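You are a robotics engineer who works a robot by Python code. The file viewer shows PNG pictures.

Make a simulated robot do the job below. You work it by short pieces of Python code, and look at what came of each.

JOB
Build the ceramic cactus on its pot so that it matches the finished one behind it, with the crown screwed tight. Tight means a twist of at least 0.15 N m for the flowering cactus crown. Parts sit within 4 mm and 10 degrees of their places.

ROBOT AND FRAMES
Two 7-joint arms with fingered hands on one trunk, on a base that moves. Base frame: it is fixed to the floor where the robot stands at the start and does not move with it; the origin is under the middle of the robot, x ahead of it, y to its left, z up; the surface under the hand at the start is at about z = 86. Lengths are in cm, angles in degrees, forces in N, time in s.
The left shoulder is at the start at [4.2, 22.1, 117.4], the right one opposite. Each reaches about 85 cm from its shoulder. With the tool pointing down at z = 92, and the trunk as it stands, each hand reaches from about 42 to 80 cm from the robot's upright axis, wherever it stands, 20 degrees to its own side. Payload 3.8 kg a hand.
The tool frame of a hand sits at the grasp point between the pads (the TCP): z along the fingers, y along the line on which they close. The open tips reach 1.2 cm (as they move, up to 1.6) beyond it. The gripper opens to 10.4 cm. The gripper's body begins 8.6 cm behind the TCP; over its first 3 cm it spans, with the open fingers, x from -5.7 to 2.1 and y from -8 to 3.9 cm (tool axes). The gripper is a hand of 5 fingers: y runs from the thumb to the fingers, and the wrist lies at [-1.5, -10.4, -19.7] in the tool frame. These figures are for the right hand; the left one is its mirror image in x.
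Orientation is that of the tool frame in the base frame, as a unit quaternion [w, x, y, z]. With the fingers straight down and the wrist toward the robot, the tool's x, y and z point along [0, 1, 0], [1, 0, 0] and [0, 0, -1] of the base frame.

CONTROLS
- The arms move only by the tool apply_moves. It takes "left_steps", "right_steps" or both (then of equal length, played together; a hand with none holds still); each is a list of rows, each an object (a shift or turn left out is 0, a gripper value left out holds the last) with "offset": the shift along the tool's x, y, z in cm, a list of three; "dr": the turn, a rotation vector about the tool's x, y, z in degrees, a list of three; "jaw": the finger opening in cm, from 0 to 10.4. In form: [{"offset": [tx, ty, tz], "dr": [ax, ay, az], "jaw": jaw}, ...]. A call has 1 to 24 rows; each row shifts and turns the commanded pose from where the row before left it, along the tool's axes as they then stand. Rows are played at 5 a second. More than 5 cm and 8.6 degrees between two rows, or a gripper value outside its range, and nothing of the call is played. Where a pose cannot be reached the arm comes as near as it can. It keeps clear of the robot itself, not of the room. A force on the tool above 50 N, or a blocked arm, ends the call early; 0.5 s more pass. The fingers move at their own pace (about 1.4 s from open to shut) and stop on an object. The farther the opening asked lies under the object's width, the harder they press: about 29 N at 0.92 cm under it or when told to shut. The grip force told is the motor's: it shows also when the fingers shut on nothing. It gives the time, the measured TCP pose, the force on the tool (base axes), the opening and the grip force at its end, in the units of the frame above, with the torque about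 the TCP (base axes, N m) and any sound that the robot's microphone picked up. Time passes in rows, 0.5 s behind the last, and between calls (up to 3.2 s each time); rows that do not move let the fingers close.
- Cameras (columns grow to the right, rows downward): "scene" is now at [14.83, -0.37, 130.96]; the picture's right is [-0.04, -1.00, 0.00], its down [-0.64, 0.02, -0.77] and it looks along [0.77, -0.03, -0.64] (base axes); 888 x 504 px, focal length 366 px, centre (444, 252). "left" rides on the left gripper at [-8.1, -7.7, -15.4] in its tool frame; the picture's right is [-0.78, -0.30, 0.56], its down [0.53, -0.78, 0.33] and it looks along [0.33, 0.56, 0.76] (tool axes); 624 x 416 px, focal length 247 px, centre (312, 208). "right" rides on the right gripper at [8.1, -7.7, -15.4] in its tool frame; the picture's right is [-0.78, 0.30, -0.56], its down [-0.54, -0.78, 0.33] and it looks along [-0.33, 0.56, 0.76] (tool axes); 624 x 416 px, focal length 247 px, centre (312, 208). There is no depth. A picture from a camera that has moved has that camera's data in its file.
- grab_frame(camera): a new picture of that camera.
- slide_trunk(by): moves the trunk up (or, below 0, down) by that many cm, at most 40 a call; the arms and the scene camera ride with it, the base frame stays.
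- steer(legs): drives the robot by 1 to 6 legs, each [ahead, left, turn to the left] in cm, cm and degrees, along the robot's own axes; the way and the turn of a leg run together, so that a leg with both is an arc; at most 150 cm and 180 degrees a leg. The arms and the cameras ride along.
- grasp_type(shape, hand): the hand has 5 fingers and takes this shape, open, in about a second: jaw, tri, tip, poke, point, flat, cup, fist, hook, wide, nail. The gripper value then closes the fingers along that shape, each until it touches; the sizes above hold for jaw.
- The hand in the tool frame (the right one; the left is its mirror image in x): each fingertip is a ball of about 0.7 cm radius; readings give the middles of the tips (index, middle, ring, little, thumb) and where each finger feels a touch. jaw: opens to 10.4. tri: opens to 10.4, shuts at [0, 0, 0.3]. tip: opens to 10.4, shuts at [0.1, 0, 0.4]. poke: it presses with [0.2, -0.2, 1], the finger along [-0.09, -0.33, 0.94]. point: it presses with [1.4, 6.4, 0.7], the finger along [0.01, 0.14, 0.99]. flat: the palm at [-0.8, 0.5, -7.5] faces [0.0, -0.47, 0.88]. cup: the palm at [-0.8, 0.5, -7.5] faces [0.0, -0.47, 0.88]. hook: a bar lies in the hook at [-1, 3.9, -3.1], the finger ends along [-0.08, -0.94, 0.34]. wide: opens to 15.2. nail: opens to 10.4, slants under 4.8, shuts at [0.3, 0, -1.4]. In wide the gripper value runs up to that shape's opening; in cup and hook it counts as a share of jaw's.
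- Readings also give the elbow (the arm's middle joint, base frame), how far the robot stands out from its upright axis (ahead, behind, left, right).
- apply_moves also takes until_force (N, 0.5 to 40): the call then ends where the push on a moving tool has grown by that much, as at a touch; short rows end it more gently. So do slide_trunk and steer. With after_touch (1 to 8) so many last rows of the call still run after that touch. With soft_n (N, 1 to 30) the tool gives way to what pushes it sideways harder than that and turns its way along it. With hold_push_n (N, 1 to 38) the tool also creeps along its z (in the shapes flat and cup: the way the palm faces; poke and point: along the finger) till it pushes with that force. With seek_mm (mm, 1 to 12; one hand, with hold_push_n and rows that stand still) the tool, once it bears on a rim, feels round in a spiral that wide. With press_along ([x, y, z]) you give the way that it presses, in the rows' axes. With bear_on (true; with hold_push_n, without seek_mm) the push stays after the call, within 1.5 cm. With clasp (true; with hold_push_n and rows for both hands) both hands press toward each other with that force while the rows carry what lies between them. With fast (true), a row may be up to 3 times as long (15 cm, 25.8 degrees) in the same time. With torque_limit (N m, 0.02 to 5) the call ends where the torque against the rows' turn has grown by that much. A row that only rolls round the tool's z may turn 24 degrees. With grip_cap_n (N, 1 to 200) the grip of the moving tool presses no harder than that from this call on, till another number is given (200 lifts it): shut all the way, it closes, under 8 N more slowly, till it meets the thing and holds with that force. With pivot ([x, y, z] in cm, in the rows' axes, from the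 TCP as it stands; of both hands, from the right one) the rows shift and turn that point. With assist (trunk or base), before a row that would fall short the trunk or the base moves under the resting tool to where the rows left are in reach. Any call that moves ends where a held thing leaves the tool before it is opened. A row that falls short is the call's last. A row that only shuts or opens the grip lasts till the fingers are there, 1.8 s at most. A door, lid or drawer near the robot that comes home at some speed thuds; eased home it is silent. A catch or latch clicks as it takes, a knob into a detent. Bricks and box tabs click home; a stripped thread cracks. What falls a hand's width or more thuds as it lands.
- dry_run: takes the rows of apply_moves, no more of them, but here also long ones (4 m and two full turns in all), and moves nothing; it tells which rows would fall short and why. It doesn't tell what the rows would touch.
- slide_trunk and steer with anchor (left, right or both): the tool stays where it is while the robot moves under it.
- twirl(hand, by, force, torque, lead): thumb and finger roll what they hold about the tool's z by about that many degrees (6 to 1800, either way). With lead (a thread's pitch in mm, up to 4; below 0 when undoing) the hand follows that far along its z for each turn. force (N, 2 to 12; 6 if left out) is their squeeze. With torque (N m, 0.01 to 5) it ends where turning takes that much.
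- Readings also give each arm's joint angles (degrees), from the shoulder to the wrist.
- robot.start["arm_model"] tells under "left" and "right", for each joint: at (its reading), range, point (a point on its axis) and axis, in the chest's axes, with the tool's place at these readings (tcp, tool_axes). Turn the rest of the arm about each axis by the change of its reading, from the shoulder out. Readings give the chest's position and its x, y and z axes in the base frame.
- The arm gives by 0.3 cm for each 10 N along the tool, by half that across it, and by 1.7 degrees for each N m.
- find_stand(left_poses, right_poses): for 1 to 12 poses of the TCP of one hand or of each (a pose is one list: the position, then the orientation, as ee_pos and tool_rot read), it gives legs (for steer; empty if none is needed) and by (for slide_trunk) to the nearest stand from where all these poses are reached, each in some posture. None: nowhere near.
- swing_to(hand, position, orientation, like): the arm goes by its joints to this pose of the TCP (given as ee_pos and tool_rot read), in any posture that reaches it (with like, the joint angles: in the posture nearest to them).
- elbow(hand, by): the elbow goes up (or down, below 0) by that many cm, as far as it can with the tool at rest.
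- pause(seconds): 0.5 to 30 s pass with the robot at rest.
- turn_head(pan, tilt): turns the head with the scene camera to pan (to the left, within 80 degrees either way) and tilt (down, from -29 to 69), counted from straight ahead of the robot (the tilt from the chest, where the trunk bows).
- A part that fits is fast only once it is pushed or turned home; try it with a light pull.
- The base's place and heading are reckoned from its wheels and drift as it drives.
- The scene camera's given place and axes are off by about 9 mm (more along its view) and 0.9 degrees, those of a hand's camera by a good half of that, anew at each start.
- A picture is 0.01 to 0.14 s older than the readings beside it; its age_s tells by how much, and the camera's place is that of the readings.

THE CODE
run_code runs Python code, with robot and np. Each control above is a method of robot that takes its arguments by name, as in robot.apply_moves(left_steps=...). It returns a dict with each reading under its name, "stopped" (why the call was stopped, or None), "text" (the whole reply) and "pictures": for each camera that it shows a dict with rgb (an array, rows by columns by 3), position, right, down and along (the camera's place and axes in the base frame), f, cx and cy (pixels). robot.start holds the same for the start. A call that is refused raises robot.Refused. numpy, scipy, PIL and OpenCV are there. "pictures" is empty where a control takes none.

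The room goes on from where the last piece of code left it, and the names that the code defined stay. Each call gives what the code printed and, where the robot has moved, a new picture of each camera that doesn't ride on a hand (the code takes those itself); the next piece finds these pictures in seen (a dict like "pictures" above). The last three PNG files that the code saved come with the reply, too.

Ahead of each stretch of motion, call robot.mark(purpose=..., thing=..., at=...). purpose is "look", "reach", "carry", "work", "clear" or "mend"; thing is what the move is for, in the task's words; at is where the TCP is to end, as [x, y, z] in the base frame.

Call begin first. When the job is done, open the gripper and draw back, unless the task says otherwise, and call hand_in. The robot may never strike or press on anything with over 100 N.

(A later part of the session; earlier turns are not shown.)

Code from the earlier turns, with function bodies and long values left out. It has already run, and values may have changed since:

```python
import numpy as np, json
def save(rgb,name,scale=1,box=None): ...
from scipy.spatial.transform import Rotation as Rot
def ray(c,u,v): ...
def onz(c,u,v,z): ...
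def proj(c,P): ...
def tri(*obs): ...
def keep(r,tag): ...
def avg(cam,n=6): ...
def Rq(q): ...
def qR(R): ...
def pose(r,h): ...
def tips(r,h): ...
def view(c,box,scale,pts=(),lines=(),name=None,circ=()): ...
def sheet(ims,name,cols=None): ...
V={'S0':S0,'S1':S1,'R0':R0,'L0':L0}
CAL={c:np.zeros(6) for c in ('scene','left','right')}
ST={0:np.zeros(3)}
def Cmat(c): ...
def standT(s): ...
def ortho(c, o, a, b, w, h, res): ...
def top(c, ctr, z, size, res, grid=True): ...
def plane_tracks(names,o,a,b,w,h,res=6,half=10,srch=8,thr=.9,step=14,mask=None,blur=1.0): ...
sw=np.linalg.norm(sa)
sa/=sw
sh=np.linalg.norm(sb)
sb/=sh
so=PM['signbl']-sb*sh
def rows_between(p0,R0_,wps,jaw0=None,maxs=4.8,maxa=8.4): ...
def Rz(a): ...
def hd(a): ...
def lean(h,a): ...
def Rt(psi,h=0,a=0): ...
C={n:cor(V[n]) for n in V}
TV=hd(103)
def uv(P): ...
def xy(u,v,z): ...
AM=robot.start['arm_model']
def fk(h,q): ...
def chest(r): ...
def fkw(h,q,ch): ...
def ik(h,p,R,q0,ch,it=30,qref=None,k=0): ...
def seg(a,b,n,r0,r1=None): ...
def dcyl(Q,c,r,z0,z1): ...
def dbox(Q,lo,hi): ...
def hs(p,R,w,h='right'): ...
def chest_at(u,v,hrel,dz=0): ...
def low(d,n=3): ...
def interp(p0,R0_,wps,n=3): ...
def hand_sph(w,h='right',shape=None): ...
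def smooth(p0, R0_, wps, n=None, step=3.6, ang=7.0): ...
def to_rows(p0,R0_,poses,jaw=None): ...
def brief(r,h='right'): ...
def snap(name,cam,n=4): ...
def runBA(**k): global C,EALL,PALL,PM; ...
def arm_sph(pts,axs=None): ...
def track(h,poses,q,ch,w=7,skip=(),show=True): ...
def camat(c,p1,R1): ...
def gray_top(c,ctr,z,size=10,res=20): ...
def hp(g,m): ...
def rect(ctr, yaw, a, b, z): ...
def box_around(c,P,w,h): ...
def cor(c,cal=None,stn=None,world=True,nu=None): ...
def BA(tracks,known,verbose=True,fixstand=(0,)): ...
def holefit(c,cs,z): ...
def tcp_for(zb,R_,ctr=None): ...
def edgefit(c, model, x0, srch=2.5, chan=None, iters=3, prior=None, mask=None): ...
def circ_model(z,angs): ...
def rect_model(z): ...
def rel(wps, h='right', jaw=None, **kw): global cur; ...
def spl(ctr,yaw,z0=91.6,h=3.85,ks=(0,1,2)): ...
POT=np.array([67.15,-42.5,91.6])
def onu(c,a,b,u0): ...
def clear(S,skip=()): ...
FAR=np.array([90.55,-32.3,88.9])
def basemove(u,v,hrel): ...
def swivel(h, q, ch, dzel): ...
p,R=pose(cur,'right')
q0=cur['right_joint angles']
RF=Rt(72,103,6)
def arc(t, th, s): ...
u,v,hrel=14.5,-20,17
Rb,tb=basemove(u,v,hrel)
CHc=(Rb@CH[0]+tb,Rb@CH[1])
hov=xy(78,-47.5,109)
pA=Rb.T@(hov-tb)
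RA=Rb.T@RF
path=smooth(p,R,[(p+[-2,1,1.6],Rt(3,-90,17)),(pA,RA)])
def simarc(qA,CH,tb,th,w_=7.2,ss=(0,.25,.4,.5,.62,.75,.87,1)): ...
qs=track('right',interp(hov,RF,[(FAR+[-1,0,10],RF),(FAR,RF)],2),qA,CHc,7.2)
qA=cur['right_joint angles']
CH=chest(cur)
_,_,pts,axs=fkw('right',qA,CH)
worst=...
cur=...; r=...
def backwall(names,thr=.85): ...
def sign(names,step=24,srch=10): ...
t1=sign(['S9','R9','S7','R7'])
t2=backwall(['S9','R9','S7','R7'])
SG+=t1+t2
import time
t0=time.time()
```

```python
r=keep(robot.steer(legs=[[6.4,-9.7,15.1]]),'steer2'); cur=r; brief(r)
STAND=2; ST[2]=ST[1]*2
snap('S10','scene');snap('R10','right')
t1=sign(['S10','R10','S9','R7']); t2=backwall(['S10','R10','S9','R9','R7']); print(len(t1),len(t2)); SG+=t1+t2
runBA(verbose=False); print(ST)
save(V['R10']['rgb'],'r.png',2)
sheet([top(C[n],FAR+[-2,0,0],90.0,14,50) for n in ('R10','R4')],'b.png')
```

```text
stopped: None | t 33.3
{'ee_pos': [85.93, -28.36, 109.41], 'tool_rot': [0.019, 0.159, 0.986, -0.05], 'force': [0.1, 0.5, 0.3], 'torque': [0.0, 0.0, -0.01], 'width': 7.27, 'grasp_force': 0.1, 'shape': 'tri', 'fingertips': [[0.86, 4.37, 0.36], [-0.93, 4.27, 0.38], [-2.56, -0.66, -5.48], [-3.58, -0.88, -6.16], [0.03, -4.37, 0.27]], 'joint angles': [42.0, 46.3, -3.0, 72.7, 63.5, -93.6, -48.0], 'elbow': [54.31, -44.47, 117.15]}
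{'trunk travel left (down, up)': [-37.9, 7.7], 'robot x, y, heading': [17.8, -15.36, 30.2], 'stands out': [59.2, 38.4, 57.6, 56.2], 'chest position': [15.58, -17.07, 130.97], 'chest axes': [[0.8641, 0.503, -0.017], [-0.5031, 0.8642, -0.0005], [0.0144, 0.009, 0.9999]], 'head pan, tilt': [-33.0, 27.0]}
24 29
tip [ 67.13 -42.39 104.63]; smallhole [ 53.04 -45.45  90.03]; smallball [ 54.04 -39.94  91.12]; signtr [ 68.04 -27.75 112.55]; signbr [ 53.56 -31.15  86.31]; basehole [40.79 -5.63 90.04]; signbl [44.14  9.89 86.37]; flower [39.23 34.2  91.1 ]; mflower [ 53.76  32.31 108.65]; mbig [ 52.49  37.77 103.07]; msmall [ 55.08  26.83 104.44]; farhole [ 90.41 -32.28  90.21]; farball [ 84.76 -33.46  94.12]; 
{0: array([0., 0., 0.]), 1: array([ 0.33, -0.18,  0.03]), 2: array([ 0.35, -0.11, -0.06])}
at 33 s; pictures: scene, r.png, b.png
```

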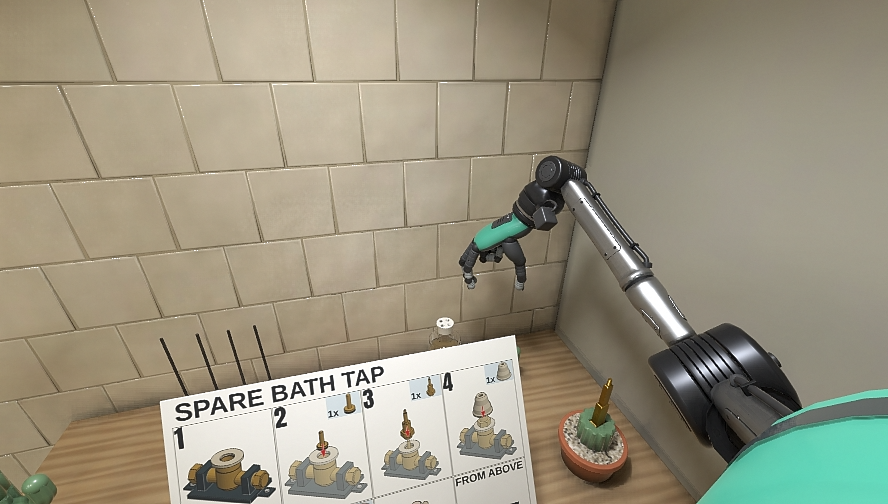

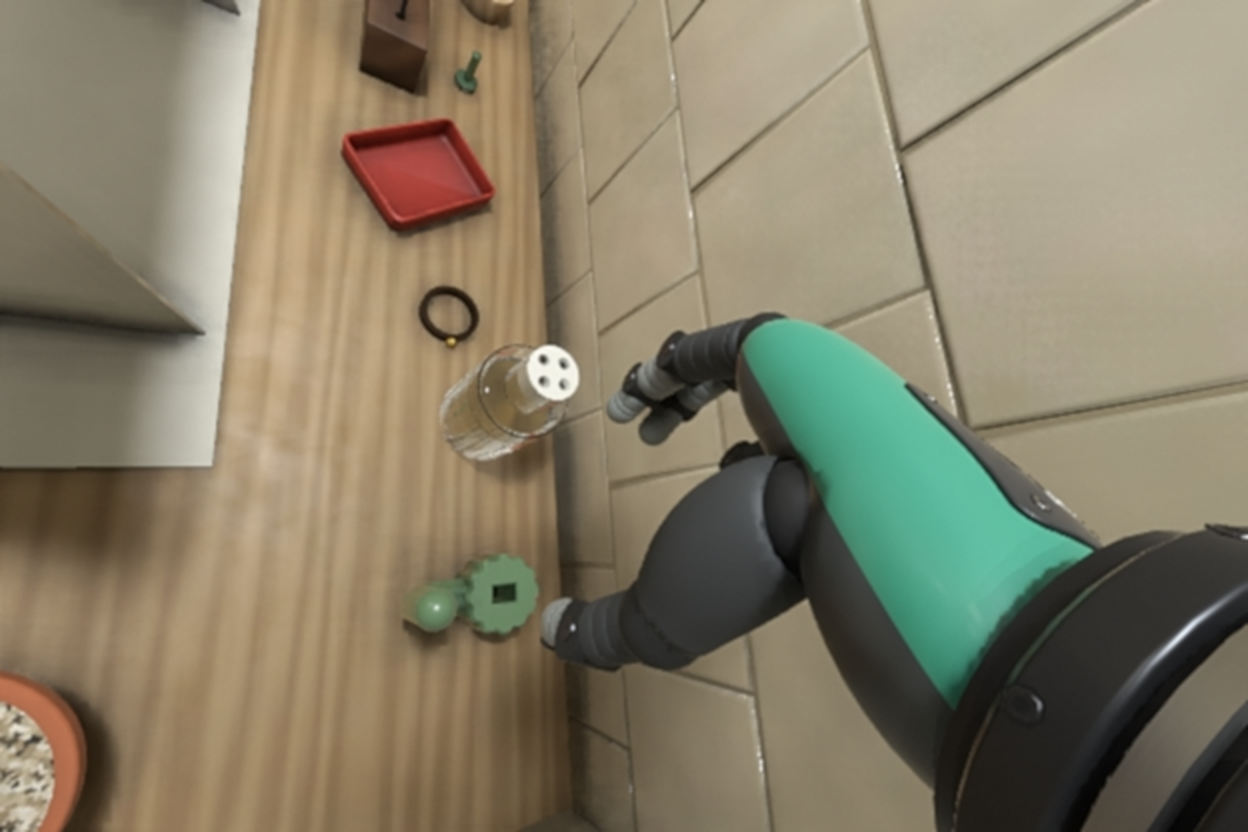

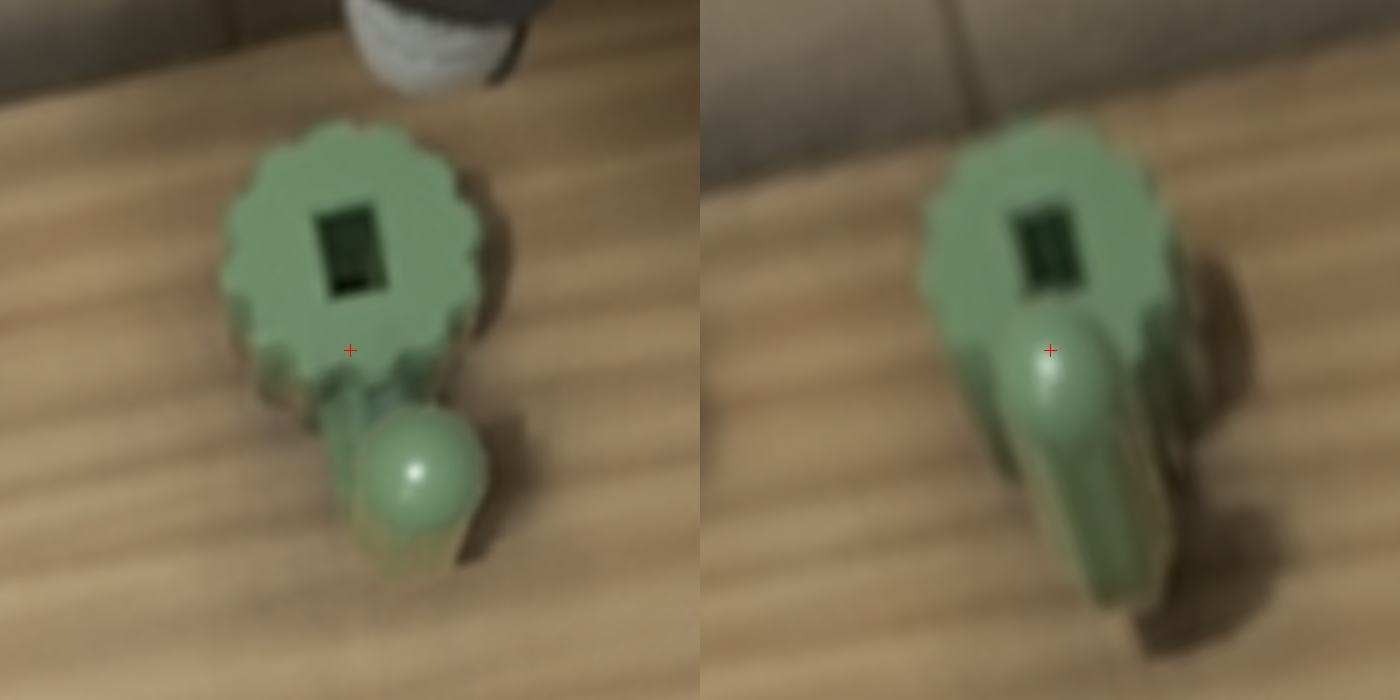

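```python
def w2o(P,R=None):
    A,t=standT(ST[STAND]); P=A.T@(np.array(P,float)-t); return P if R is None else (P,A.T@R)
def o2w(P,R=None):
    A,t=standT(ST[STAND]); P=A@np.array(P,float)+t; return P if R is None else (P,A@R)
def wpose(r=None,h='right'): return o2w(*pose(r or cur,h))
def wchest(r=None): return o2w(*chest(r or cur))
def report(w=7.2):
    p1,R1,pts,axs=fkw('right',cur['right_joint angles'],wchest()); print('world tcp',wpose()[0],'hand',low(clear(hs(*wpose(),w))),'arm',low(clear(arm_sph(pts,axs))))
def go(path,tag,jaw=None,**kw):
    global cur
    r=keep(robot.apply_moves(right_steps=to_rows(*wpose(),path,jaw),**kw),tag); cur=r; brief(r); report(); return r
x,_,_=res_=edgefit(C['R10'],rect_model(90.03),[90.53,-32.3,191,1.75,1.15],chan=[0,1,0],srch=1.8);print(res_)
RF=Rt(71.5,103,3); G2=np.array([x[0],x[1],88.85])+0.2*hd(71.5)
p,R=wpose()
path=smooth(p,R,[([89,-31.5,102],RF),(G2+[-.3,0,6],RF)])
track('right',path+[(G2,RF)],cur['right_joint angles'],wchest(),7.2)
print(robot.dry_run(right_steps=to_rows(p,R,path+[(G2,RF)]))['text'])
r=go(path,'pre2b')
snap('R11','right');snap('S11','scene'); save(V['R11']['rgb'],'r.png',2)
```

```text
(array([ 90.51, -32.34, 191.68,   1.7 ,   1.19]), 0.06, 48)
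[ 86.75 -29.06 108.44] q [ 42.  46.  -3.  70.  64. -92. -50.] err 0.0 elb [ 43. -56. 118.] [('bwall', 4.2), ('bottle', 5.3)] [('rwall', 7.3), ('rail', 9.8)]
[ 87.59 -30.09 106.45] q [ 41.  46.  -2.  66.  64. -90. -54.] err 0.0 elb [ 43. -56. 117.] [('bwall', 3.6), ('bottle', 4.2)] [('rwall', 7.1), ('rail', 9.7)]
[ 88.49 -31.08 103.86] q [ 41.  45.  -2.  61.  64. -87. -58.] err 0.0 elb [ 43. -55. 117.] [('bwall', 3.0), ('bottle', 3.7)] [('rwall', 5.6), ('rail', 9.8)]
[ 89.19 -31.62 101.18] q [ 42.  44.  -3.  55.  64. -85. -63.] err 0.0 elb [ 43. -55. 117.] [('bwall', 2.4), ('bottle', 3.8)] [('rwall', 4.7), ('bwall', 9.6)]
[ 89.77 -31.97  98.37] q [ 43.  43.  -3.  49.  64. -82. -67.] err 0.0 elb [ 44. -54. 117.] [('bwall', 2.0), ('bottle', 3.7)] [('rwall', 4.2), ('bwall', 9.1)]
[ 90.14 -32.13  96.04] q [ 45.  41.  -4.  43.  63. -79. -71.] err 0.0 elb [ 44. -53. 117.] [('bwall', 1.6), ('bottle', 4.0)] [('rwall', 4.1), ('spindle', 8.5)]
[ 90.28 -32.15  94.85] q [ 45.  41.  -4.  40.  63. -78. -72.] err 0.0 elb [ 45. -53. 117.] [('bwall', 1.5), ('bottle', 4.1)] [('rwall', 4.0), ('spindle', 8.1)]
[ 90.58 -32.15  88.85] q [ 59.  35.  -7.  11.  61. -68. -89.] err 0.1 elb [ 48. -50. 121.] [('bwall', 1.2), ('table', 1.2)] [('rwall', 4.3), ('bwall', 7.3)]
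every row is in reach
right fingertips at the last pose, as now bent (base frame): [[90.8, -27.7, 88.1], [92.5, -28.2, 88.1], [92.4, -33.2, 94.3], [93.4, -33.7, 95.0], [88.9, -36.2, 88.6]]
stopped: None | t 35.8
{'ee_pos': [90.11, -32.06, 94.63], 'tool_rot': [0.01, 0.158, 0.987, -0.024], 'force': [0.9, -0.1, -0.2], 'torque': [-0.04, 0.02, 0.01], 'width': 7.27, 'grasp_force': 0.1, 'shape': 'tri', 'fingertips': [[0.86, 4.37, 0.36], [-0.93, 4.27, 0.38], [-2.56, -0.66, -5.48], [-3.58, -0.88, -6.16], [0.03, -4.37, 0.27]], 'joint angles': [45.9, 40.4, -4.4, 39.6, 62.9, -77.7, -73.1], 'elbow': [55.01, -41.28, 117.04], "joints allow a turn about the tool's z of": [160.0, -10.0]}
{'trunk travel left (down, up)': [-37.9, 7.7], 'robot x, y, heading': [17.78, -15.35, 30.2], 'stands out': [60.9, 38.4, 57.5, 63.4], 'chest position': [15.62, -17.09, 130.97], 'chest axes': [[0.8641, 0.5029, -0.0173], [-0.503, 0.8643, 0.0], [0.0149, 0.0087, 0.9999]], 'head pan, tilt': [-33.0, 27.0]}
world tcp [ 90.47 -32.2   94.63] hand [('bwall', 1.3), ('bottle', 4.2), ('rwall', 5.7)] arm [('rwall', 4.0), ('bwall', 8.2), ('spindle', 8.2)]
at 36 s; pictures: scene, r.png
```

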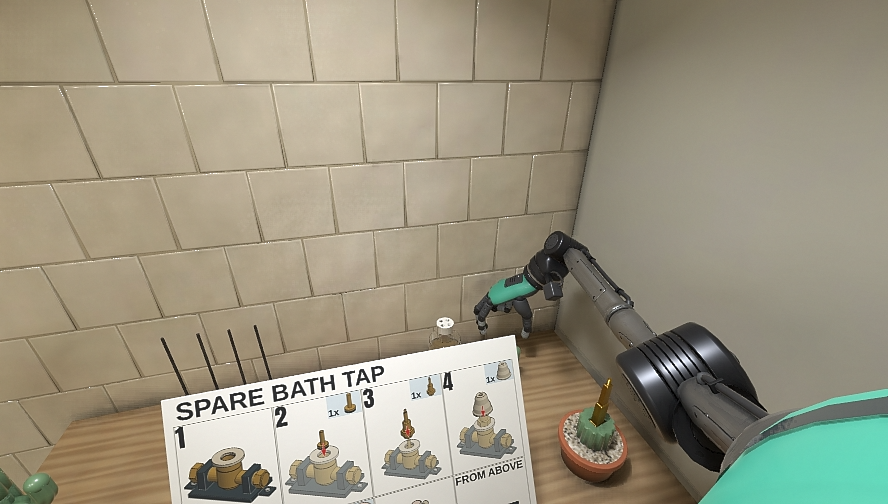

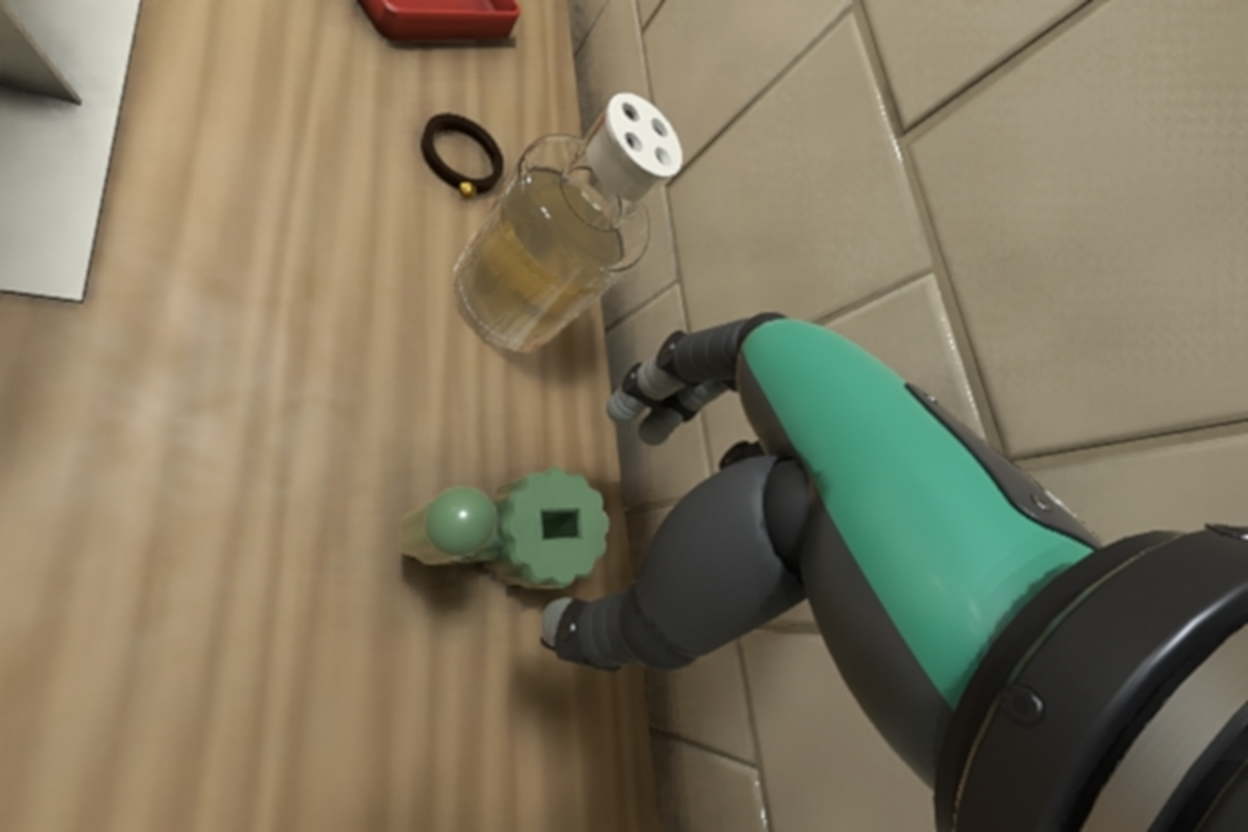

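```python
SG+=backwall(['R11','R10','S11'])
C['R11']=cor(V['R11'])
x,_,_=res_=edgefit(C['R11'],rect_model(90.03),[90.53,-32.3,191,1.75,1.15],chan=[0,1,0],srch=1.8);print(res_)
RF=Rt(71.5,150,4.5); G2=np.array([(x[0]+90.51)/2,(x[1]-32.34)/2,88.85])+0.2*hd(71.5)
p,R=wpose()
path=smooth(p,R,[(G2+[0,0,3],RF),(G2,RF)],n=5)
track('right',path,cur['right_joint angles'],wchest(),7.2)
r=go(path,'down2',until_force=6); print('target',G2)
snap('R12','right')
if r['stopped'] is None and np.linalg.norm(wpose()[0]-G2)<.4:
    r=keep(robot.apply_moves(right_steps=[{'jaw':0}],grip_cap_n=20),'grip2'); cur=r; brief(r)
    snap('R13','right')
    sheet([view(V['R12'],(190,170,380,350),4.5),view(V['R13'],(190,170,380,350),4.5)],'a.png')
```

```text
(array([ 90.61, -32.39, 191.72,   1.78,   1.19]), 0.11, 48)
[ 90.52 -32.19  93.95] q [ 46.  40.  -4.  39.  63. -76. -74.] err 0.0 elb [ 45. -53. 117.] [('bwall', 1.3), ('bottle', 4.2)] [('rwall', 3.9), ('spindle', 7.7)]
[ 90.61 -32.18  92.59] q [ 44.  40.  -3.  39.  64. -74. -76.] err 0.0 elb [ 44. -53. 116.] [('bwall', 1.4), ('bottle', 4.2)] [('rwall', 4.0), ('spindle', 6.8)]
[ 90.62 -32.18  90.89] q [ 43.  39.  -3.  36.  64. -71. -79.] err 0.0 elb [ 44. -52. 116.] [('bwall', 1.5), ('table', 3.4)] [('rwall', 4.0), ('spindle', 5.9)]
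[ 90.62 -32.18  89.53] q [ 45.  38.  -3.  32.  64. -70. -82.] err 0.0 elb [ 45. -52. 116.] [('bwall', 1.5), ('table', 2.0)] [('rwall', 4.1), ('spindle', 5.5)]
[ 90.62 -32.18  88.85] q [ 46.  37.  -3.  29.  64. -69. -83.] err 0.0 elb [ 45. -52. 117.] [('table', 1.3), ('bwall', 1.5)] [('rwall', 4.1), ('spindle', 5.4)]
stopped: None | t 38.5
{'ee_pos': [90.11, -31.93, 88.82], 'tool_rot': [0.036, 0.162, 0.986, -0.012], 'force': [-0.2, 0.1, 0.9], 'torque': [0.02, -0.01, -0.01], 'width': 7.27, 'grasp_force': 0.1, 'shape': 'tri', 'fingertips': [[0.86, 4.37, 0.36], [-0.93, 4.27, 0.38], [-2.56, -0.66, -5.48], [-3.58, -0.88, -6.16], [0.03, -4.37, 0.27]], 'joint angles': [44.2, 37.5, -2.8, 32.1, 64.0, -69.0, -81.6], 'elbow': [54.81, -40.27, 115.77], "joints allow a turn about the tool's z of": [150.0, 0.0]}
{'trunk travel left (down, up)': [-37.9, 7.7], 'robot x, y, heading': [17.77, -15.35, 30.2], 'stands out': [60.8, 38.4, 57.5, 63.1], 'chest position': [15.63, -17.08, 130.97], 'chest axes': [[0.8642, 0.5029, -0.0174], [-0.503, 0.8643, 0.0], [0.015, 0.0088, 0.9998]], 'head pan, tilt': [-33.0, 27.0]}
world tcp [ 90.47 -32.07  88.82] hand [('table', 1.3), ('bwall', 1.6), ('bottle', 4.1)] arm [('rwall', 4.1), ('spindle', 5.1), ('bwall', 9.0)]
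target [ 90.62 -32.18  88.85]
stopped: None | t 40.4
{'ee_pos': [90.1, -31.95, 88.84], 'tool_rot': [0.036, 0.162, 0.986, -0.012], 'force': [0.4, 0.8, -0.4], 'mean force': [-0.03, 0.21, -0.18], 'torque': [0.03, -0.03, 0.0], 'width': 4.15, 'grasp_force': 20.2, 'shape': 'tri', 'fingertips': [[0.92, 2.74, 0.4], [-0.87, 2.87, 0.36], [-2.51, -0.72, -6.0], [-3.6, -0.81, -6.6], [-0.01, -3.1, 0.24]], 'touch': [[0.68, 2.28, 0.39], [-0.88, 2.49, 0.44], None, None, [-0.11, -2.65, 0.29]], 'joint angles': [44.1, 37.5, -2.8, 32.2, 64.0, -69.0, -81.6], 'elbow': [54.43, -40.4, 115.86], "joints allow a turn about the tool's z of": [150.0, 0.0]}
{'trunk travel left (down, up)': [-37.9, 7.7], 'robot x, y, heading': [17.77, -15.35, 30.2], 'stands out': [60.2, 38.4, 57.5, 63.2], 'chest position': [15.61, -17.1, 130.97], 'chest axes': [[0.8642, 0.5029, -0.0172], [-0.5029, 0.8643, 0.0], [0.0149, 0.0086, 0.9999]], 'head pan, tilt': [-33.0, 27.0]}
at 40 s; pictures: scene, a.png
```

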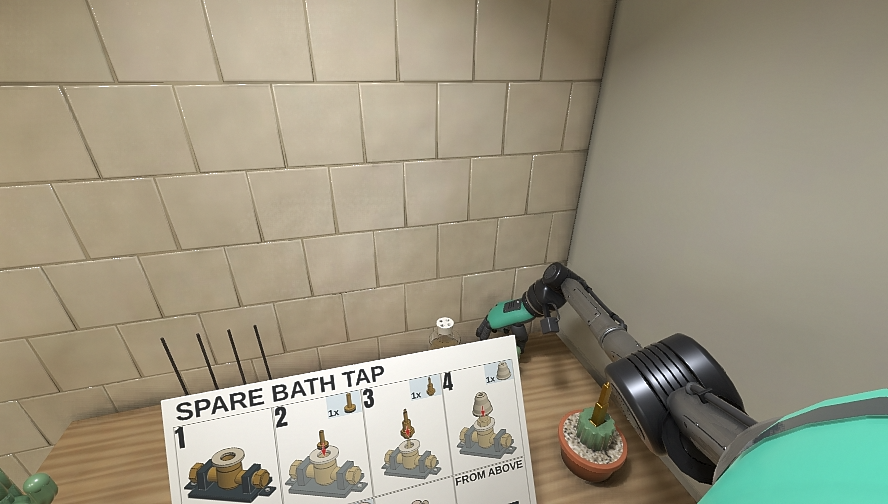

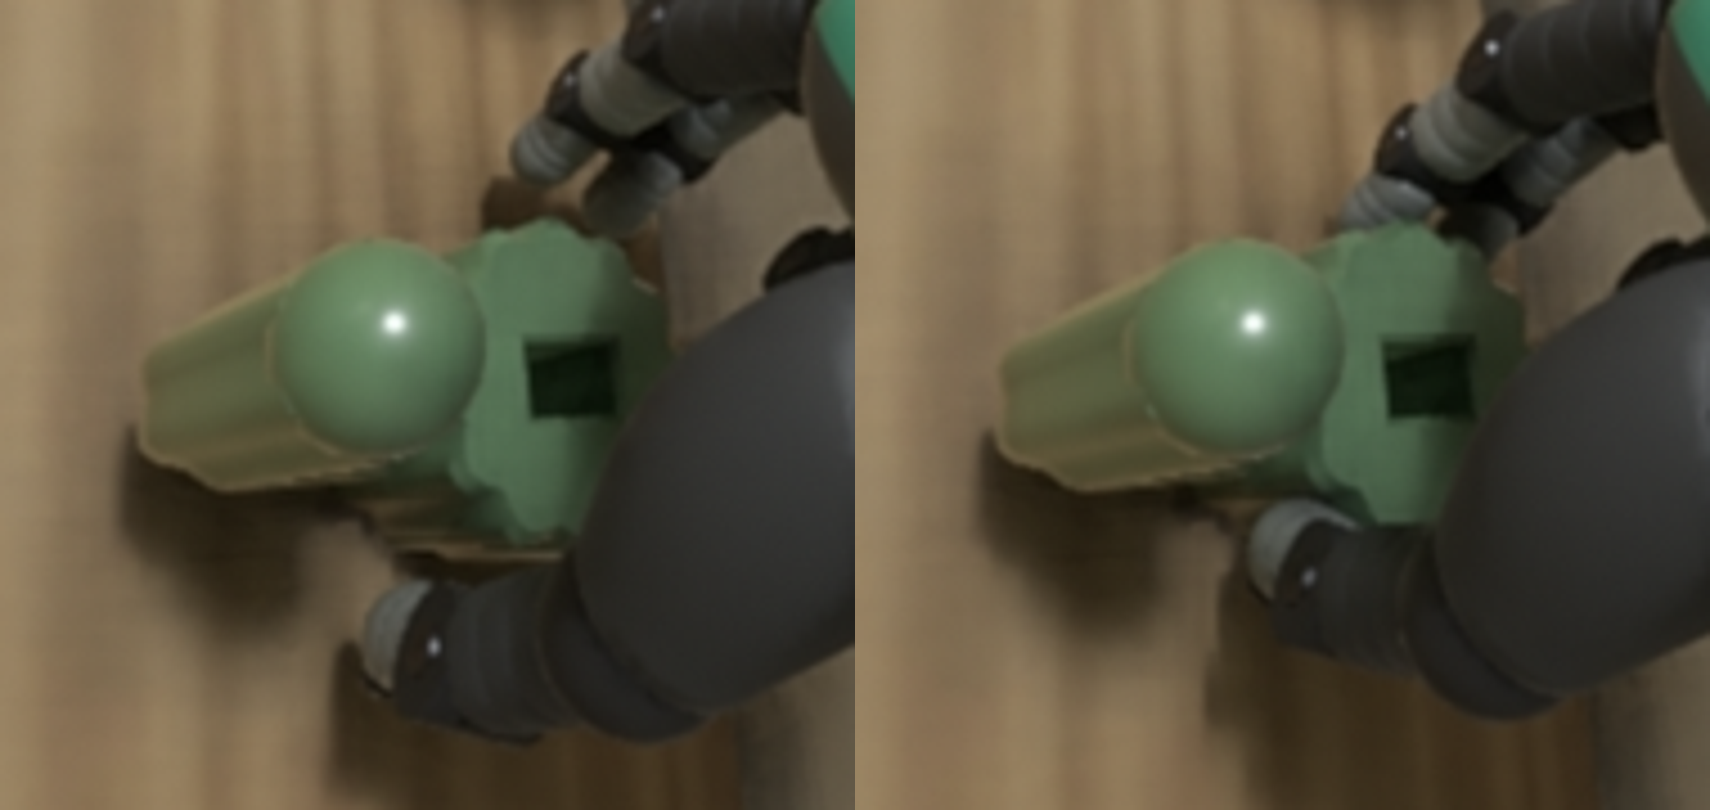

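```python
pg2,Rg2=wpose()
CHL=(np.array([-2.5,0.09,130.9]),Rot.from_euler('y',1,degrees=True).as_matrix())
def chB(u,v,hrel,dz=0):
    Rb=Rz(13+hrel); return Rb@CHL[0]+xy(u,v,dz),Rb@CHL[1]
LIM=np.array(AM['right']['range'])
def evalpath(wps,q,ch,w=7.2,n=5,skip=('table',),p0=None):
    out=[];p,R=fkw('right',q,ch)[:2]
    for name,P_,R_ in wps:
        mh=(99,);ma=(99,);me=0;ml=999
        for p1,R1 in interp(p,R,[(P_,R_)],n):
            q,err=ik('right',p1,R1,q,ch,12); _,_,pts,axs=fkw('right',q,ch)
            a=low(clear(hs(p1,R1,w),skip),1)[0];b=low(clear(arm_sph(pts,axs)),1)[0]
            mh=min(mh,a[::-1]);ma=min(ma,b[::-1]);me=max(me,err)
        p,R=np.array(P_,float),R_
        if name: print('  ',name,q.round(0),'err',round(me,1),'hand',mh,'arm',ma,'elb',uv(pts[3]).round(0))
    return q
SM=np.array([53.04,-45.45,88.85]);CR=np.array([39.23,34.2,87.8])
Rs2=Rz(114.5-191.7)@Rg2
for B_ in ((9,-2,3),(9,0,10),(7,0,16)):
    print(B_); ch=chB(*B_)
    q,_=ik('right',xy(60,-52,108.5),Rz(-12)@Rg2,[42,46,-3,72,63,-93,-48],ch,40)
    up=np.array([POT[0],POT[1],108.4])
    q=evalpath([('over',up,Rs2),('mid seat',up-[0,0,10.3],Rs2),('',up,Rs2),('over small',SM+[1,0,12],Rt(15)),('small',SM,Rt(19.7)),('lift',SM+[1,1,15],Rt(0)),('turn',up-[4,0,-1],Rt(-70)),('over',up,Rt(-125.5)),('seat',up-[0,0,6.5],Rt(-125.5)),('',up,Rt(-125.5)),
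      ('back',xy(46,-45,110),Rt(-50)),('front',xy(45,-15,108),Rt(15)),('over tap',xy(45,12,107),Rt(50)),('crown',CR+[0,0,8],Rt(60)),('crown',CR,Rt(60))],q,ch)
```

```text
(9, -2, 3)
   over [  6.  52.  24.  97.  40. -83.   9.] err 0.0 hand (2.8, 'spindle') arm (5.5, 'rwall') elb [ 17. -48. 114.]
   mid seat [ -0.  45.  22.  93.  35. -71.   7.] err 0.0 hand (0.7, 'spindle') arm (9.2, 'rail') elb [ 15. -45. 111.]
   over small [-22.  34.  53. 108.  60. -81. -26.] err 0.0 hand (-0.3, 'spindle') arm (3.0, 'rail') elb [  5. -43. 109.]
   small [-22.  28.  46.  96.  60. -68. -43.] err 0.0 hand (0.0, 'rail') arm (-1.9, 'rail') elb [  5. -40. 107.]
   lift [-21.  33.  53. 117.  49. -84.  -7.] err 0.0 hand (0.7, 'rail') arm (-1.2, 'rail') elb [  6. -42. 109.]
   turn [  16.   46.   13.  103.    6. -114.   65.] err 0.2 hand (4.1, 'spindle') arm (10.8, 'rail') elb [ 21. -45. 112.]
   over [  56.   17.   28.   60.  -56. -114.   87.] err 5.8 hand (4.1, 'spindle') arm (10.1, 'sign') elb [ 36. -32. 117.]
   seat [  53.   13.   36.   57.  -60. -110.   91.] err 0.7 hand (1.7, 'spindle') arm (5.2, 'sign') elb [ 36. -31. 115.]
   back [  22.   -5.   30.  132.  -37. -108.   10.] err 0.0 hand (4.2, 'spindle') arm (10.4, 'sign') elb [ 24. -22. 105.]
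   front [  -2.  -19.  -12.  143.  -23. -106.   -9.] err 2.8 hand (6.0, 'sign') arm (14.9, 'table') elb [ 13. -14. 103.]
   over tap [ 11. -22. -40. 114. -14. -99.  -1.] err 0.2 hand (4.2, 'model') arm (16.7, 'table') elb [ 18. -11. 105.]
   crown [ 21. -22. -48.  81.  -4. -74.   8.] err 0.6 hand (0.1, 'model') arm (8.8, 'tap') elb [ 22. -10. 107.]
   crown [ 19. -21. -49.  71.  -5. -61.   9.] err 0.0 hand (0.8, 'model') arm (2.7, 'tap') elb [ 21. -11. 106.]
(9, 0, 10)
   over [ -7.  50.  43.  98.  41. -84.   3.] err 0.0 hand (2.8, 'spindle') arm (5.6, 'rwall') elb [ 18. -45. 113.]
   mid seat [-11.  42.  39.  93.  37. -71.   1.] err 0.0 hand (0.7, 'spindle') arm (10.7, 'rwall') elb [ 16. -42. 110.]
   over small [-25.  29.  66. 106.  61. -84. -33.] err 0.0 hand (-0.3, 'spindle') arm (2.8, 'rail') elb [  8. -39. 109.]
   small [-24.  23.  59.  94.  61. -72. -49.] err 0.0 hand (0.0, 'rail') arm (-1.8, 'rail') elb [  7. -37. 107.]
   lift [-24.  27.  66. 115.  51. -86. -14.] err 0.0 hand (0.7, 'rail') arm (-1.0, 'rail') elb [  8. -39. 108.]
   turn [   4.   45.   32.  105.    5. -113.   60.] err 0.0 hand (4.1, 'spindle') arm (10.6, 'rail') elb [ 22. -42. 112.]
   over [  51.   24.   35.   65.  -57. -114.   82.] err 5.5 hand (4.1, 'spindle') arm (9.4, 'sign') elb [ 38. -31. 116.]
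   seat [  48.   19.   42.   62.  -59. -110.   86.] err 0.5 hand (1.7, 'spindle') arm (4.7, 'sign') elb [ 37. -29. 114.]
   back [  20.    0.   42.  134.  -31. -110.    8.] err 0.0 hand (4.2, 'spindle') arm (10.3, 'sign') elb [ 26. -22. 104.]
   front [  -5.  -18.   -2.  143.  -20. -107.  -11.] err 7.0 hand (6.0, 'sign') arm (13.8, 'table') elb [ 13. -13. 103.]
   over tap [   6.  -22.  -33.  123.  -18. -100.   -6.] err 4.0 hand (4.2, 'model') arm (16.5, 'table') elb [ 17.  -8. 105.]
   crown [ 12. -22. -38.  91. -11. -76.   1.] err 0.1 hand (0.1, 'model') arm (8.9, 'tap') elb [ 19.  -8. 105.]
   crown [ 10. -19. -37.  81. -11. -63.   2.] err 0.0 hand (0.8, 'model') arm (2.5, 'tap') elb [ 19.  -9. 105.]
(7, 0, 16)
   over [-11.  47.  53.  97.  39. -86.   0.] err 0.0 hand (2.8, 'spindle') arm (5.6, 'rwall') elb [ 19. -43. 113.]
   mid seat [-13.  39.  48.  93.  35. -72.  -2.] err 0.0 hand (0.7, 'spindle') arm (10.7, 'rwall') elb [ 17. -41. 110.]
   over small [-25.  26.  73. 105.  59. -86. -35.] err 0.0 hand (-0.3, 'spindle') arm (2.8, 'rail') elb [  9. -38. 108.]
   small [-24.  20.  66.  92.  59. -74. -51.] err 0.0 hand (0.0, 'rail') arm (-1.7, 'rail') elb [  8. -35. 106.]
   lift [-24.  24.  73. 114.  50. -88. -16.] err 0.0 hand (0.7, 'rail') arm (-0.9, 'rail') elb [  9. -38. 107.]
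   turn [   0.   43.   41.  105.    2. -113.   56.] err 0.0 hand (4.1, 'spindle') arm (10.6, 'rail') elb [ 22. -41. 111.]
   over [  50.   28.   42.   64.  -59. -114.   81.] err 4.1 hand (4.1, 'spindle') arm (9.4, 'sign') elb [ 38. -30. 116.]
   seat [  46.   25.   47.   61.  -59. -110.   86.] err 0.2 hand (1.7, 'spindle') arm (4.7, 'sign') elb [ 37. -29. 114.]
   back [  19.    4.   49.  134.  -29. -110.    8.] err 0.0 hand (4.2, 'spindle') arm (10.3, 'sign') elb [ 26. -22. 104.]
   front [  -3.  -17.    6.  143.  -18. -108.  -11.] err 7.4 hand (6.0, 'sign') arm (13.7, 'table') elb [ 13. -13. 103.]
   over tap [   7.  -22.  -26.  124.  -19. -100.   -7.] err 4.6 hand (4.2, 'model') arm (16.7, 'table') elb [ 16.  -8. 105.]
   crown [ 12. -22. -30.  93. -13. -76.  -2.] err 0.0 hand (0.1, 'model') arm (9.0, 'tap') elb [ 18.  -7. 105.]
   crown [ 10. -19. -29.  83. -12. -63.  -1.] err 0.0 hand (0.8, 'model') arm (2.4, 'tap') elb [ 18.  -8. 104.]
at 40 s; pictures: none, as the robot has not moved
```

```python
SA=79.7; TURN=114.5-180-SA
def small_self(R_,w=7.0):
    S=hs(SM,R_,w); d=np.minimum(dcyl(S,SM+5.55*hd(SA),1.0,86,92.2),np.min([dcyl(S,SM+k*hd(SA),1.0,86,89.3) for k in (3,3.5,4,4.5)],0))-S[:,3]; return round(float(d.min()),1)
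up=np.array([POT[0],POT[1],107.9])
out=[]
for psi in (0,10,20,28):
  for ax_,ay_ in ((0,0),(0,6),(6,6),(12,6),(12,0),(0,10),(6,10)):
    la=np.hypot(ax_,ay_); lh=psi+np.degrees(np.arctan2(ax_,ay_)); Rp=Rt(psi,lh,la); Rs_=Rz(TURN)@Rp
    row=[]
    for B_ in ((3,0,8,0),(3,0,8,7),(3,6,8,0)):
        ch=chB(*B_)
        q,e=ik('right',SM,Rp,[0,35,25,85,50,-70,-20],ch,30); _,_,pts,axs=fkw('right',q,ch); c1=min(clear(arm_sph(pts,axs))['rail'],clear(hs(SM,Rp,7))['rail'])
        q2,e2=ik('right',up,Rs_,[60,20,20,45,-50,-100,85],ch,40); _,_,pts,axs=fkw('right',q2,ch)
        row.append((round(c1,1),round(e,1),'|',int(q2[3]),int(q2[5]),round(e2,1)))
    print(psi,ax_,ay_,'self',small_self(Rp),small_self(Rp,4.6),'sign',clear(hs(up-[0,0,6],Rs_,7))['sign'],row)
```

```text
0 0 0 self 2.5 1.6 sign 7.3 [(2.2, 0.0, '|', 18, -114, 2.0), (2.5, 0.0, '|', 18, -108, 2.7), (2.6, 0.0, '|', 18, -109, 4.4)]
0 0 6 self 2.5 1.5 sign 8.0 [(1.6, 0.0, '|', 18, -112, 1.0), (1.7, 0.0, '|', 18, -106, 1.5), (1.8, 0.0, '|', 18, -107, 3.4)]
0 6 6 self 2.5 1.6 sign 9.3 [(3.4, 0.0, '|', 18, -114, 2.2), (3.4, 0.0, '|', 18, -108, 2.8), (3.5, 0.0, '|', 18, -110, 4.9)]
0 12 6 self 2.5 1.6 sign 10.7 [(5.4, 0.0, '|', 18, -114, 3.4), (5.4, 0.0, '|', 18, -111, 4.2), (5.5, 0.0, '|', 18, -113, 6.4)]
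0 12 0 self 2.5 1.6 sign 10.1 [(5.5, 0.0, '|', 18, -114, 4.4), (5.6, 0.0, '|', 18, -113, 5.3), (5.7, 0.0, '|', 18, -114, 7.1)]
0 0 10 self 2.4 1.5 sign 8.5 [(1.8, 0.0, '|', 10, -108, 0.1), (1.8, 0.0, '|', 16, -103, 0.6), (1.8, 0.0, '|', 18, -106, 2.8)]
0 6 10 self 2.5 1.5 sign 9.8 [(3.7, 0.0, '|', 18, -113, 1.6), (3.7, 0.0, '|', 18, -107, 2.1), (3.7, 0.0, '|', 18, -109, 4.3)]
10 0 0 self 2.0 1.1 sign 6.4 [(1.2, 0.0, '|', 18, -110, 0.8), (1.5, 0.0, '|', 18, -105, 1.4), (1.6, 0.0, '|', 18, -105, 3.1)]
10 0 6 self 2.0 1.1 sign 7.4 [(0.7, 0.0, '|', 21, -109, 0.0), (0.8, 0.0, '|', 10, -100, 0.3), (0.8, 0.0, '|', 18, -104, 2.3)]
10 6 6 self 2.0 1.1 sign 8.6 [(2.1, 0.0, '|', 18, -111, 1.4), (2.2, 0.0, '|', 18, -106, 1.9), (2.3, 0.0, '|', 18, -107, 3.9)]
10 12 6 self 2.0 1.1 sign 9.9 [(4.0, 0.0, '|', 18, -114, 2.8), (4.0, 0.0, '|', 18, -108, 3.4), (4.1, 0.0, '|', 18, -110, 5.4)]
10 12 0 self 2.0 1.1 sign 9.0 [(4.0, 0.0, '|', 18, -114, 3.4), (4.2, 0.0, '|', 18, -110, 4.3), (4.3, 0.0, '|', 18, -111, 6.1)]
10 0 10 self 1.9 1.0 sign 8.1 [(1.2, 0.0, '|', 31, -111, 0.0), (1.1, 0.0, '|', 24, -103, 0.0), (1.1, 0.0, '|', 18, -103, 1.8)]
10 6 10 self 2.0 1.1 sign 9.3 [(2.6, 0.0, '|', 18, -110, 0.8), (2.6, 0.0, '|', 18, -104, 1.3), (2.6, 0.0, '|', 18, -106, 3.4)]
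20 0 0 self 1.5 0.6 sign 5.6 [(0.6, 0.0, '|', 30, -109, 0.0), (0.7, 0.0, '|', 17, -100, 0.0), (0.7, 0.0, '|', 18, -101, 1.6)]
20 0 6 self 1.5 0.6 sign 7.0 [(0.2, 0.0, '|', 37, -110, 0.0), (0.3, 0.0, '|', 31, -103, 0.0), (0.3, 0.0, '|', 18, -100, 1.2)]
20 6 6 self 1.5 0.6 sign 8.0 [(1.1, 0.0, '|', 10, -105, 0.2), (1.2, 0.0, '|', 18, -102, 0.9), (1.3, 0.0, '|', 18, -104, 2.8)]
20 12 6 self 1.5 0.7 sign 9.0 [(2.7, 0.0, '|', 18, -111, 2.0), (2.7, 0.0, '|', 18, -105, 2.5), (2.9, 0.0, '|', 18, -107, 4.4)]
20 12 0 self 1.5 0.6 sign 7.9 [(2.7, 0.0, '|', 18, -112, 2.5), (2.9, 0.0, '|', 18, -106, 3.1), (3.1, 0.0, '|', 18, -107, 4.8)]
20 0 10 self 1.4 0.6 sign 7.8 [(0.9, 0.0, '|', 41, -110, 0.0), (0.8, 0.0, '|', 36, -103, 0.0), (0.8, 0.0, '|', 18, -100, 0.9)]
20 6 10 self 1.4 0.6 sign 8.8 [(1.8, 0.0, '|', 19, -107, 0.0), (1.8, 0.0, '|', 10, -98, 0.3), (1.8, 0.0, '|', 18, -103, 2.5)]
28 0 0 self 1.1 0.2 sign 5.1 [(-0.1, 0.0, '|', 42, -109, 0.0), (-0.1, 0.0, '|', 36, -102, 0.0), (-0.1, 0.0, '|', 12, -96, 0.3)]
28 0 6 self 1.0 0.2 sign 6.7 [(0.3, 0.0, '|', 45, -109, 0.0), (0.3, 0.0, '|', 41, -102, 0.0), (0.3, 0.0, '|', 10, -95, 0.1)]
28 6 6 self 1.1 0.2 sign 7.5 [(0.6, 0.0, '|', 29, -108, 0.0), (0.7, 0.0, '|', 18, -99, 0.0), (0.7, 0.0, '|', 18, -101, 1.9)]
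28 12 6 self 1.1 0.2 sign 8.4 [(1.7, 0.0, '|', 18, -108, 1.1), (1.9, 0.0, '|', 18, -103, 1.7), (2.0, 0.0, '|', 18, -104, 3.6)]
28 12 0 self 0.9 0.2 sign 7.1 [(1.8, 0.0, '|', 18, -109, 1.4), (2.1, 0.0, '|', 18, -103, 2.0), (2.2, 0.0, '|', 18, -104, 3.7)]
28 0 10 self 1.0 0.2 sign 7.8 [(1.1, 0.0, '|', 47, -109, 0.0), (0.9, 0.0, '|', 43, -102, 0.0), (0.9, 0.0, '|', 15, -96, 0.0)]
28 6 10 self 1.0 0.2 sign 8.5 [(1.3, 0.0, '|', 32, -109, 0.0), (1.3, 0.0, '|', 25, -101, 0.0), (1.3, 0.0, '|', 18, -100, 1.8)]
at 40 s; pictures: none, as the robot has not moved
```

```python
def base_now():
    x,y,h=cur['robot x, y, heading']; return o2w([x,y,0],Rz(h))
def dry_at(B_,wps):
    tb_,Rb_=base_now(); Rn=Rz(13+B_[2]); tn=xy(B_[0],B_[1],B_[3] if len(B_)>3 else 0)
    ps=[(Rb_@Rn.T@(np.array(P_)-tn)+tb_,Rb_@Rn.T@R_) for _,P_,R_ in wps]
    return robot.dry_run(right_steps=to_rows(*wpose(),ps))['text'].split('right fingertips')[0]
def seqfor(psi,ax_,ay_):
    la=np.hypot(ax_,ay_); lh=psi+np.degrees(np.arctan2(ax_,ay_)); Rp=Rt(psi,lh,la); Rs_=Rz(TURN)@Rp
    return [('over',up+[0,0,.5],Rs2),('mid seat',up-[0,0,9.8],Rs2),('',up,Rs2),('over small',SM+[3,2,12],Rt(5,80,5)),('small',SM,Rp),('lift',SM+[1,1,5],Rp),('',SM+[4,3,14],Rz(-30)@Rp),('turn',up-[4,0,-1],Rz(-90)@Rp),('over',up,Rs_),('seat',up-[0,0,6],Rs_),('',up,Rs_),
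      ('back',xy(48,-45,110),Rt(-60)),('front',xy(48,-15,110),Rt(5)),('over tap',xy(46,12,107),Rt(60)),('crown',CR+[0,0,8],Rt(80)),('crown',CR,Rt(80))]
for B_ in ((9,6,20,0),(9,6,20,7),(12,10,20,0),(5,8,30,0)):
    print(B_); ch=chB(*B_); wps=seqfor(12,6,4)
    q,_=ik('right',xy(60,-52,108.5),Rz(-12)@Rg2,[20,56,23,62,63,-93,-48],ch,40)
    evalpath(wps,q,ch); print(dry_at(B_,[('',xy(60,-52,108.5),Rz(-12)@Rg2)]+wps))
```

```text
(9, 6, 20, 0)
   over [-11.  45.  68.  89.  38. -87. -14.] err 0.0 hand (2.8, 'spindle') arm (5.9, 'rwall') elb [ 23. -36. 112.]
   mid seat [-11.  36.  64.  85.  35. -74. -18.] err 0.0 hand (0.7, 'spindle') arm (11.0, 'rwall') elb [ 21. -34. 109.]
   over small [-21.  25.  80. 101.  47. -87. -34.] err 0.0 hand (-0.8, 'spindle') arm (6.7, 'rail') elb [ 15. -31. 107.]
   small [-22.  19.  77.  88.  49. -75. -53.] err 0.0 hand (0.8, 'small') arm (2.3, 'rail') elb [ 13. -29. 106.]
   lift [-23.  21.  78.  94.  49. -81. -47.] err 0.0 hand (0.6, 'small') arm (2.3, 'rail') elb [ 13. -30. 107.]
   turn [   4.   44.   53.   91.   -7. -113.   46.] err 0.0 hand (3.0, 'spindle') arm (12.6, 'sign') elb [ 28. -34. 112.]
   over [  52.   46.   46.   46.  -50. -114.   85.] err 2.3 hand (3.6, 'spindle') arm (10.1, 'sign') elb [ 41. -30. 121.]
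   seat [  48.   44.   52.   42.  -51. -110.   90.] err 0.4 hand (1.6, 'spindle') arm (6.5, 'sign') elb [ 40. -29. 119.]
   back [  18.   12.   60.  127.  -28. -109.   12.] err 0.2 hand (3.7, 'spindle') arm (9.8, 'sign') elb [ 30. -19. 105.]
   front [   4.  -14.   23.  143.  -15. -114.  -11.] err 8.1 hand (4.4, 'sign') arm (12.4, 'table') elb [ 20.  -7. 102.]
   over tap [   2.  -19.  -15.  137.   -8. -106.  -22.] err 8.4 hand (3.4, 'model') arm (15.0, 'tap') elb [ 18.  -4. 103.]
   crown [  3. -18. -20. 109.   2. -84. -30.] err 0.0 hand (-0.3, 'model') arm (7.4, 'tap') elb [ 18.  -3. 104.]
   crown [ -0. -15. -19.  99.   4. -71. -33.] err 0.0 hand (0.4, 'tap') arm (1.5, 'tap') elb [ 17.  -5. 103.]
right hand would fall short: row 14, 15, 16, 17 (row 14: joint 4 at its end (1 is at the shoulder); short by 18.3 cm and 39.0 degrees; another posture of the arm reaches the last pose; with assist the robot looks for a place from which the rows are in reach)

(9, 6, 20, 7)
   over [-14.  40.  65.  87.  38. -77. -15.] err 0.0 hand (2.8, 'spindle') arm (6.0, 'rwall') elb [ 21. -35. 117.]
   mid seat [-13.  34.  59.  77.  37. -63. -20.] err 0.0 hand (0.7, 'spindle') arm (11.0, 'rwall') elb [ 21. -33. 115.]
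   over small [-26.  22.  74.  96.  49. -74. -36.] err 0.0 hand (-0.8, 'spindle') arm (6.7, 'rail') elb [ 12. -31. 114.]
   small [-24.  20.  70.  77.  54. -62. -57.] err 0.0 hand (0.8, 'small') arm (2.4, 'rail') elb [ 12. -30. 114.]
   lift [-26.  20.  71.  86.  53. -68. -50.] err 0.0 hand (0.6, 'small') arm (2.4, 'rail') elb [ 12. -30. 114.]
   turn [   4.   36.   54.   89.  -12. -105.   48.] err 0.0 hand (3.0, 'spindle') arm (12.6, 'sign') elb [ 27. -31. 116.]
   over [  40.   49.   39.   41.  -29. -113.   96.] err 0.0 hand (3.6, 'spindle') arm (11.4, 'sign') elb [ 38. -31. 125.]
   seat [  41.   48.   40.   30.  -29. -104.  101.] err 0.0 hand (1.6, 'spindle') arm (8.2, 'sign') elb [ 38. -31. 125.]
   back [  -8.   16.   56.  124.   -7. -104.   38.] err 1.0 hand (3.7, 'spindle') arm (11.2, 'sign') elb [ 19. -25. 111.]
   front [-22.   6.  20. 143.   4. -97.  17.] err 7.0 hand (4.4, 'sign') arm (19.6, 'sign') elb [ 11. -21. 110.]
   over tap [ -0.   9. -21. 133.   9. -91.   0.] err 6.8 hand (3.4, 'model') arm (18.7, 'tap') elb [ 21. -17. 109.]
   crown [  9.   3. -33. 101.  15. -70. -13.] err 0.0 hand (-0.3, 'model') arm (8.9, 'model') elb [ 24. -12. 109.]
   crown [  8.   3. -34.  88.  16. -56. -16.] err 0.0 hand (0.4, 'tap') arm (1.9, 'tap') elb [ 23. -12. 109.]
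right hand would fall short: row 14, 15, 16, 17 (row 14: joint 4 at its end (1 is at the shoulder); short by 15.7 cm and 34.0 degrees; another posture of the arm reaches the last pose; with assist the robot looks for a place from which the rows are in reach)

(12, 10, 20, 0)
   over [-12.  46.  75.  84.  39. -87. -21.] err 0.0 hand (2.8, 'spindle') arm (6.1, 'rwall') elb [ 25. -33. 113.]
   mid seat [-12.  37.  70.  79.  38. -75. -26.] err 0.0 hand (0.7, 'spindle') arm (11.2, 'rwall') elb [ 24. -30. 110.]
   over small [-21.  27.  86.  94.  48. -88. -42.] err 0.0 hand (-0.8, 'spindle') arm (6.7, 'rail') elb [ 18. -28. 108.]
   small [-21.  23.  84.  80.  50. -77. -61.] err 0.0 hand (0.8, 'small') arm (2.6, 'rail') elb [ 17. -27. 107.]
   lift [-22.  24.  84.  87.  50. -83. -55.] err 0.0 hand (0.6, 'small') arm (2.6, 'rail') elb [ 17. -27. 107.]
   turn [   0.   45.   61.   89.   -6. -109.   41.] err 0.0 hand (3.0, 'spindle') arm (12.6, 'sign') elb [ 30. -31. 112.]
   over [  43.   55.   40.   43.  -33. -114.   87.] err 1.8 hand (3.6, 'spindle') arm (10.4, 'sign') elb [ 41. -30. 121.]
   seat [  40.   52.   45.   39.  -34. -110.   91.] err 0.6 hand (1.6, 'spindle') arm (6.6, 'sign') elb [ 40. -29. 119.]
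   back [   9.   18.   67.  125.  -16. -110.   14.] err 1.2 hand (3.7, 'spindle') arm (9.8, 'sign') elb [ 30. -20. 104.]
   front [  -5.   -8.   36.  143.    3. -114.   -7.] err 11.6 hand (4.4, 'sign') arm (11.5, 'table') elb [ 19.  -8. 102.]
   over tap [  -4.  -10.  -14.  143.   -1. -109.  -18.] err 13.7 hand (3.4, 'model') arm (13.1, 'tap') elb [ 19.  -4. 102.]
   crown [ -3. -10. -23. 119.   6. -86. -26.] err 0.0 hand (-0.3, 'model') arm (6.8, 'tap') elb [ 20.  -4. 102.]
   crown [ -7.  -7. -22. 110.   8. -72. -29.] err 0.0 hand (0.4, 'tap') arm (1.5, 'tap') elb [ 18.  -6. 102.]
right hand would fall short: row 14, 15, 16, 17 (row 14: joint 4 at its end (1 is at the shoulder); short by 18.7 cm and 40.0 degrees; another posture of the arm reaches the last pose; with assist the robot looks for a place from which the rows are in reach)

(5, 8, 30, 0)
   over [-16.  47.  83.  78.  36. -85. -21.] err 0.0 hand (2.8, 'spindle') arm (6.2, 'rwall') elb [ 25. -33. 114.]
   mid seat [-14.  39.  78.  73.  35. -73. -25.] err 0.0 hand (0.7, 'spindle') arm (11.2, 'rwall') elb [ 23. -31. 111.]
   over small [-22.  27.  93.  91.  45. -87. -40.] err 0.0 hand (-0.8, 'spindle') arm (6.7, 'rail') elb [ 17. -29. 108.]
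   small [-22.  22.  90.  77.  48. -76. -59.] err 0.0 hand (0.8, 'small') arm (2.5, 'rail') elb [ 15. -27. 107.]
   lift [-23.  24.  91.  84.  47. -82. -53.] err 0.0 hand (0.6, 'small') arm (2.5, 'rail') elb [ 15. -28. 108.]
   turn [  -3.   48.   69.   82.   -9. -108.   43.] err 0.0 hand (3.0, 'spindle') arm (12.6, 'sign') elb [ 29. -31. 113.]
   over [  65.   71.   17.   12.  -23. -105.   98.] err 0.1 hand (3.6, 'spindle') arm (11.4, 'sign') elb [ 39. -30. 130.]
   seat [  51.   69.   24.   11.  -17. -100.  101.] err 0.5 hand (1.6, 'spindle') arm (8.1, 'sign') elb [ 39. -30. 127.]
   back [  -7.   27.   72.  120.   -4. -111.   32.] err 2.8 hand (3.7, 'spindle') arm (11.3, 'sign') elb [ 23. -25. 106.]
   front [ -10.   12.   43.  143.   17. -114.   14.] err 6.5 hand (4.4, 'sign') arm (14.4, 'table') elb [ 18. -19. 103.]
   over tap [   5.   14.   -4.  140.   20. -104.    3.] err 7.6 hand (3.4, 'model') arm (12.8, 'table') elb [ 25. -14. 103.]
   crown [ 10.  11. -21. 114.  21. -81. -10.] err 0.0 hand (-0.3, 'model') arm (6.4, 'tap') elb [ 26. -10. 103.]
   crown [  5.  11. -22. 105.  20. -68. -13.] err 0.0 hand (0.4, 'tap') arm (1.5, 'tap') elb [ 24. -12. 102.]
right hand would fall short: row 14, 15, 16, 17 (row 14: joint 4 at its end (1 is at the shoulder); short by 13.7 cm and 29.0 degrees; another posture of the arm reaches the last pose; with assist the robot looks for a place from which the rows are in reach)
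at 40 s; pictures: scene
```

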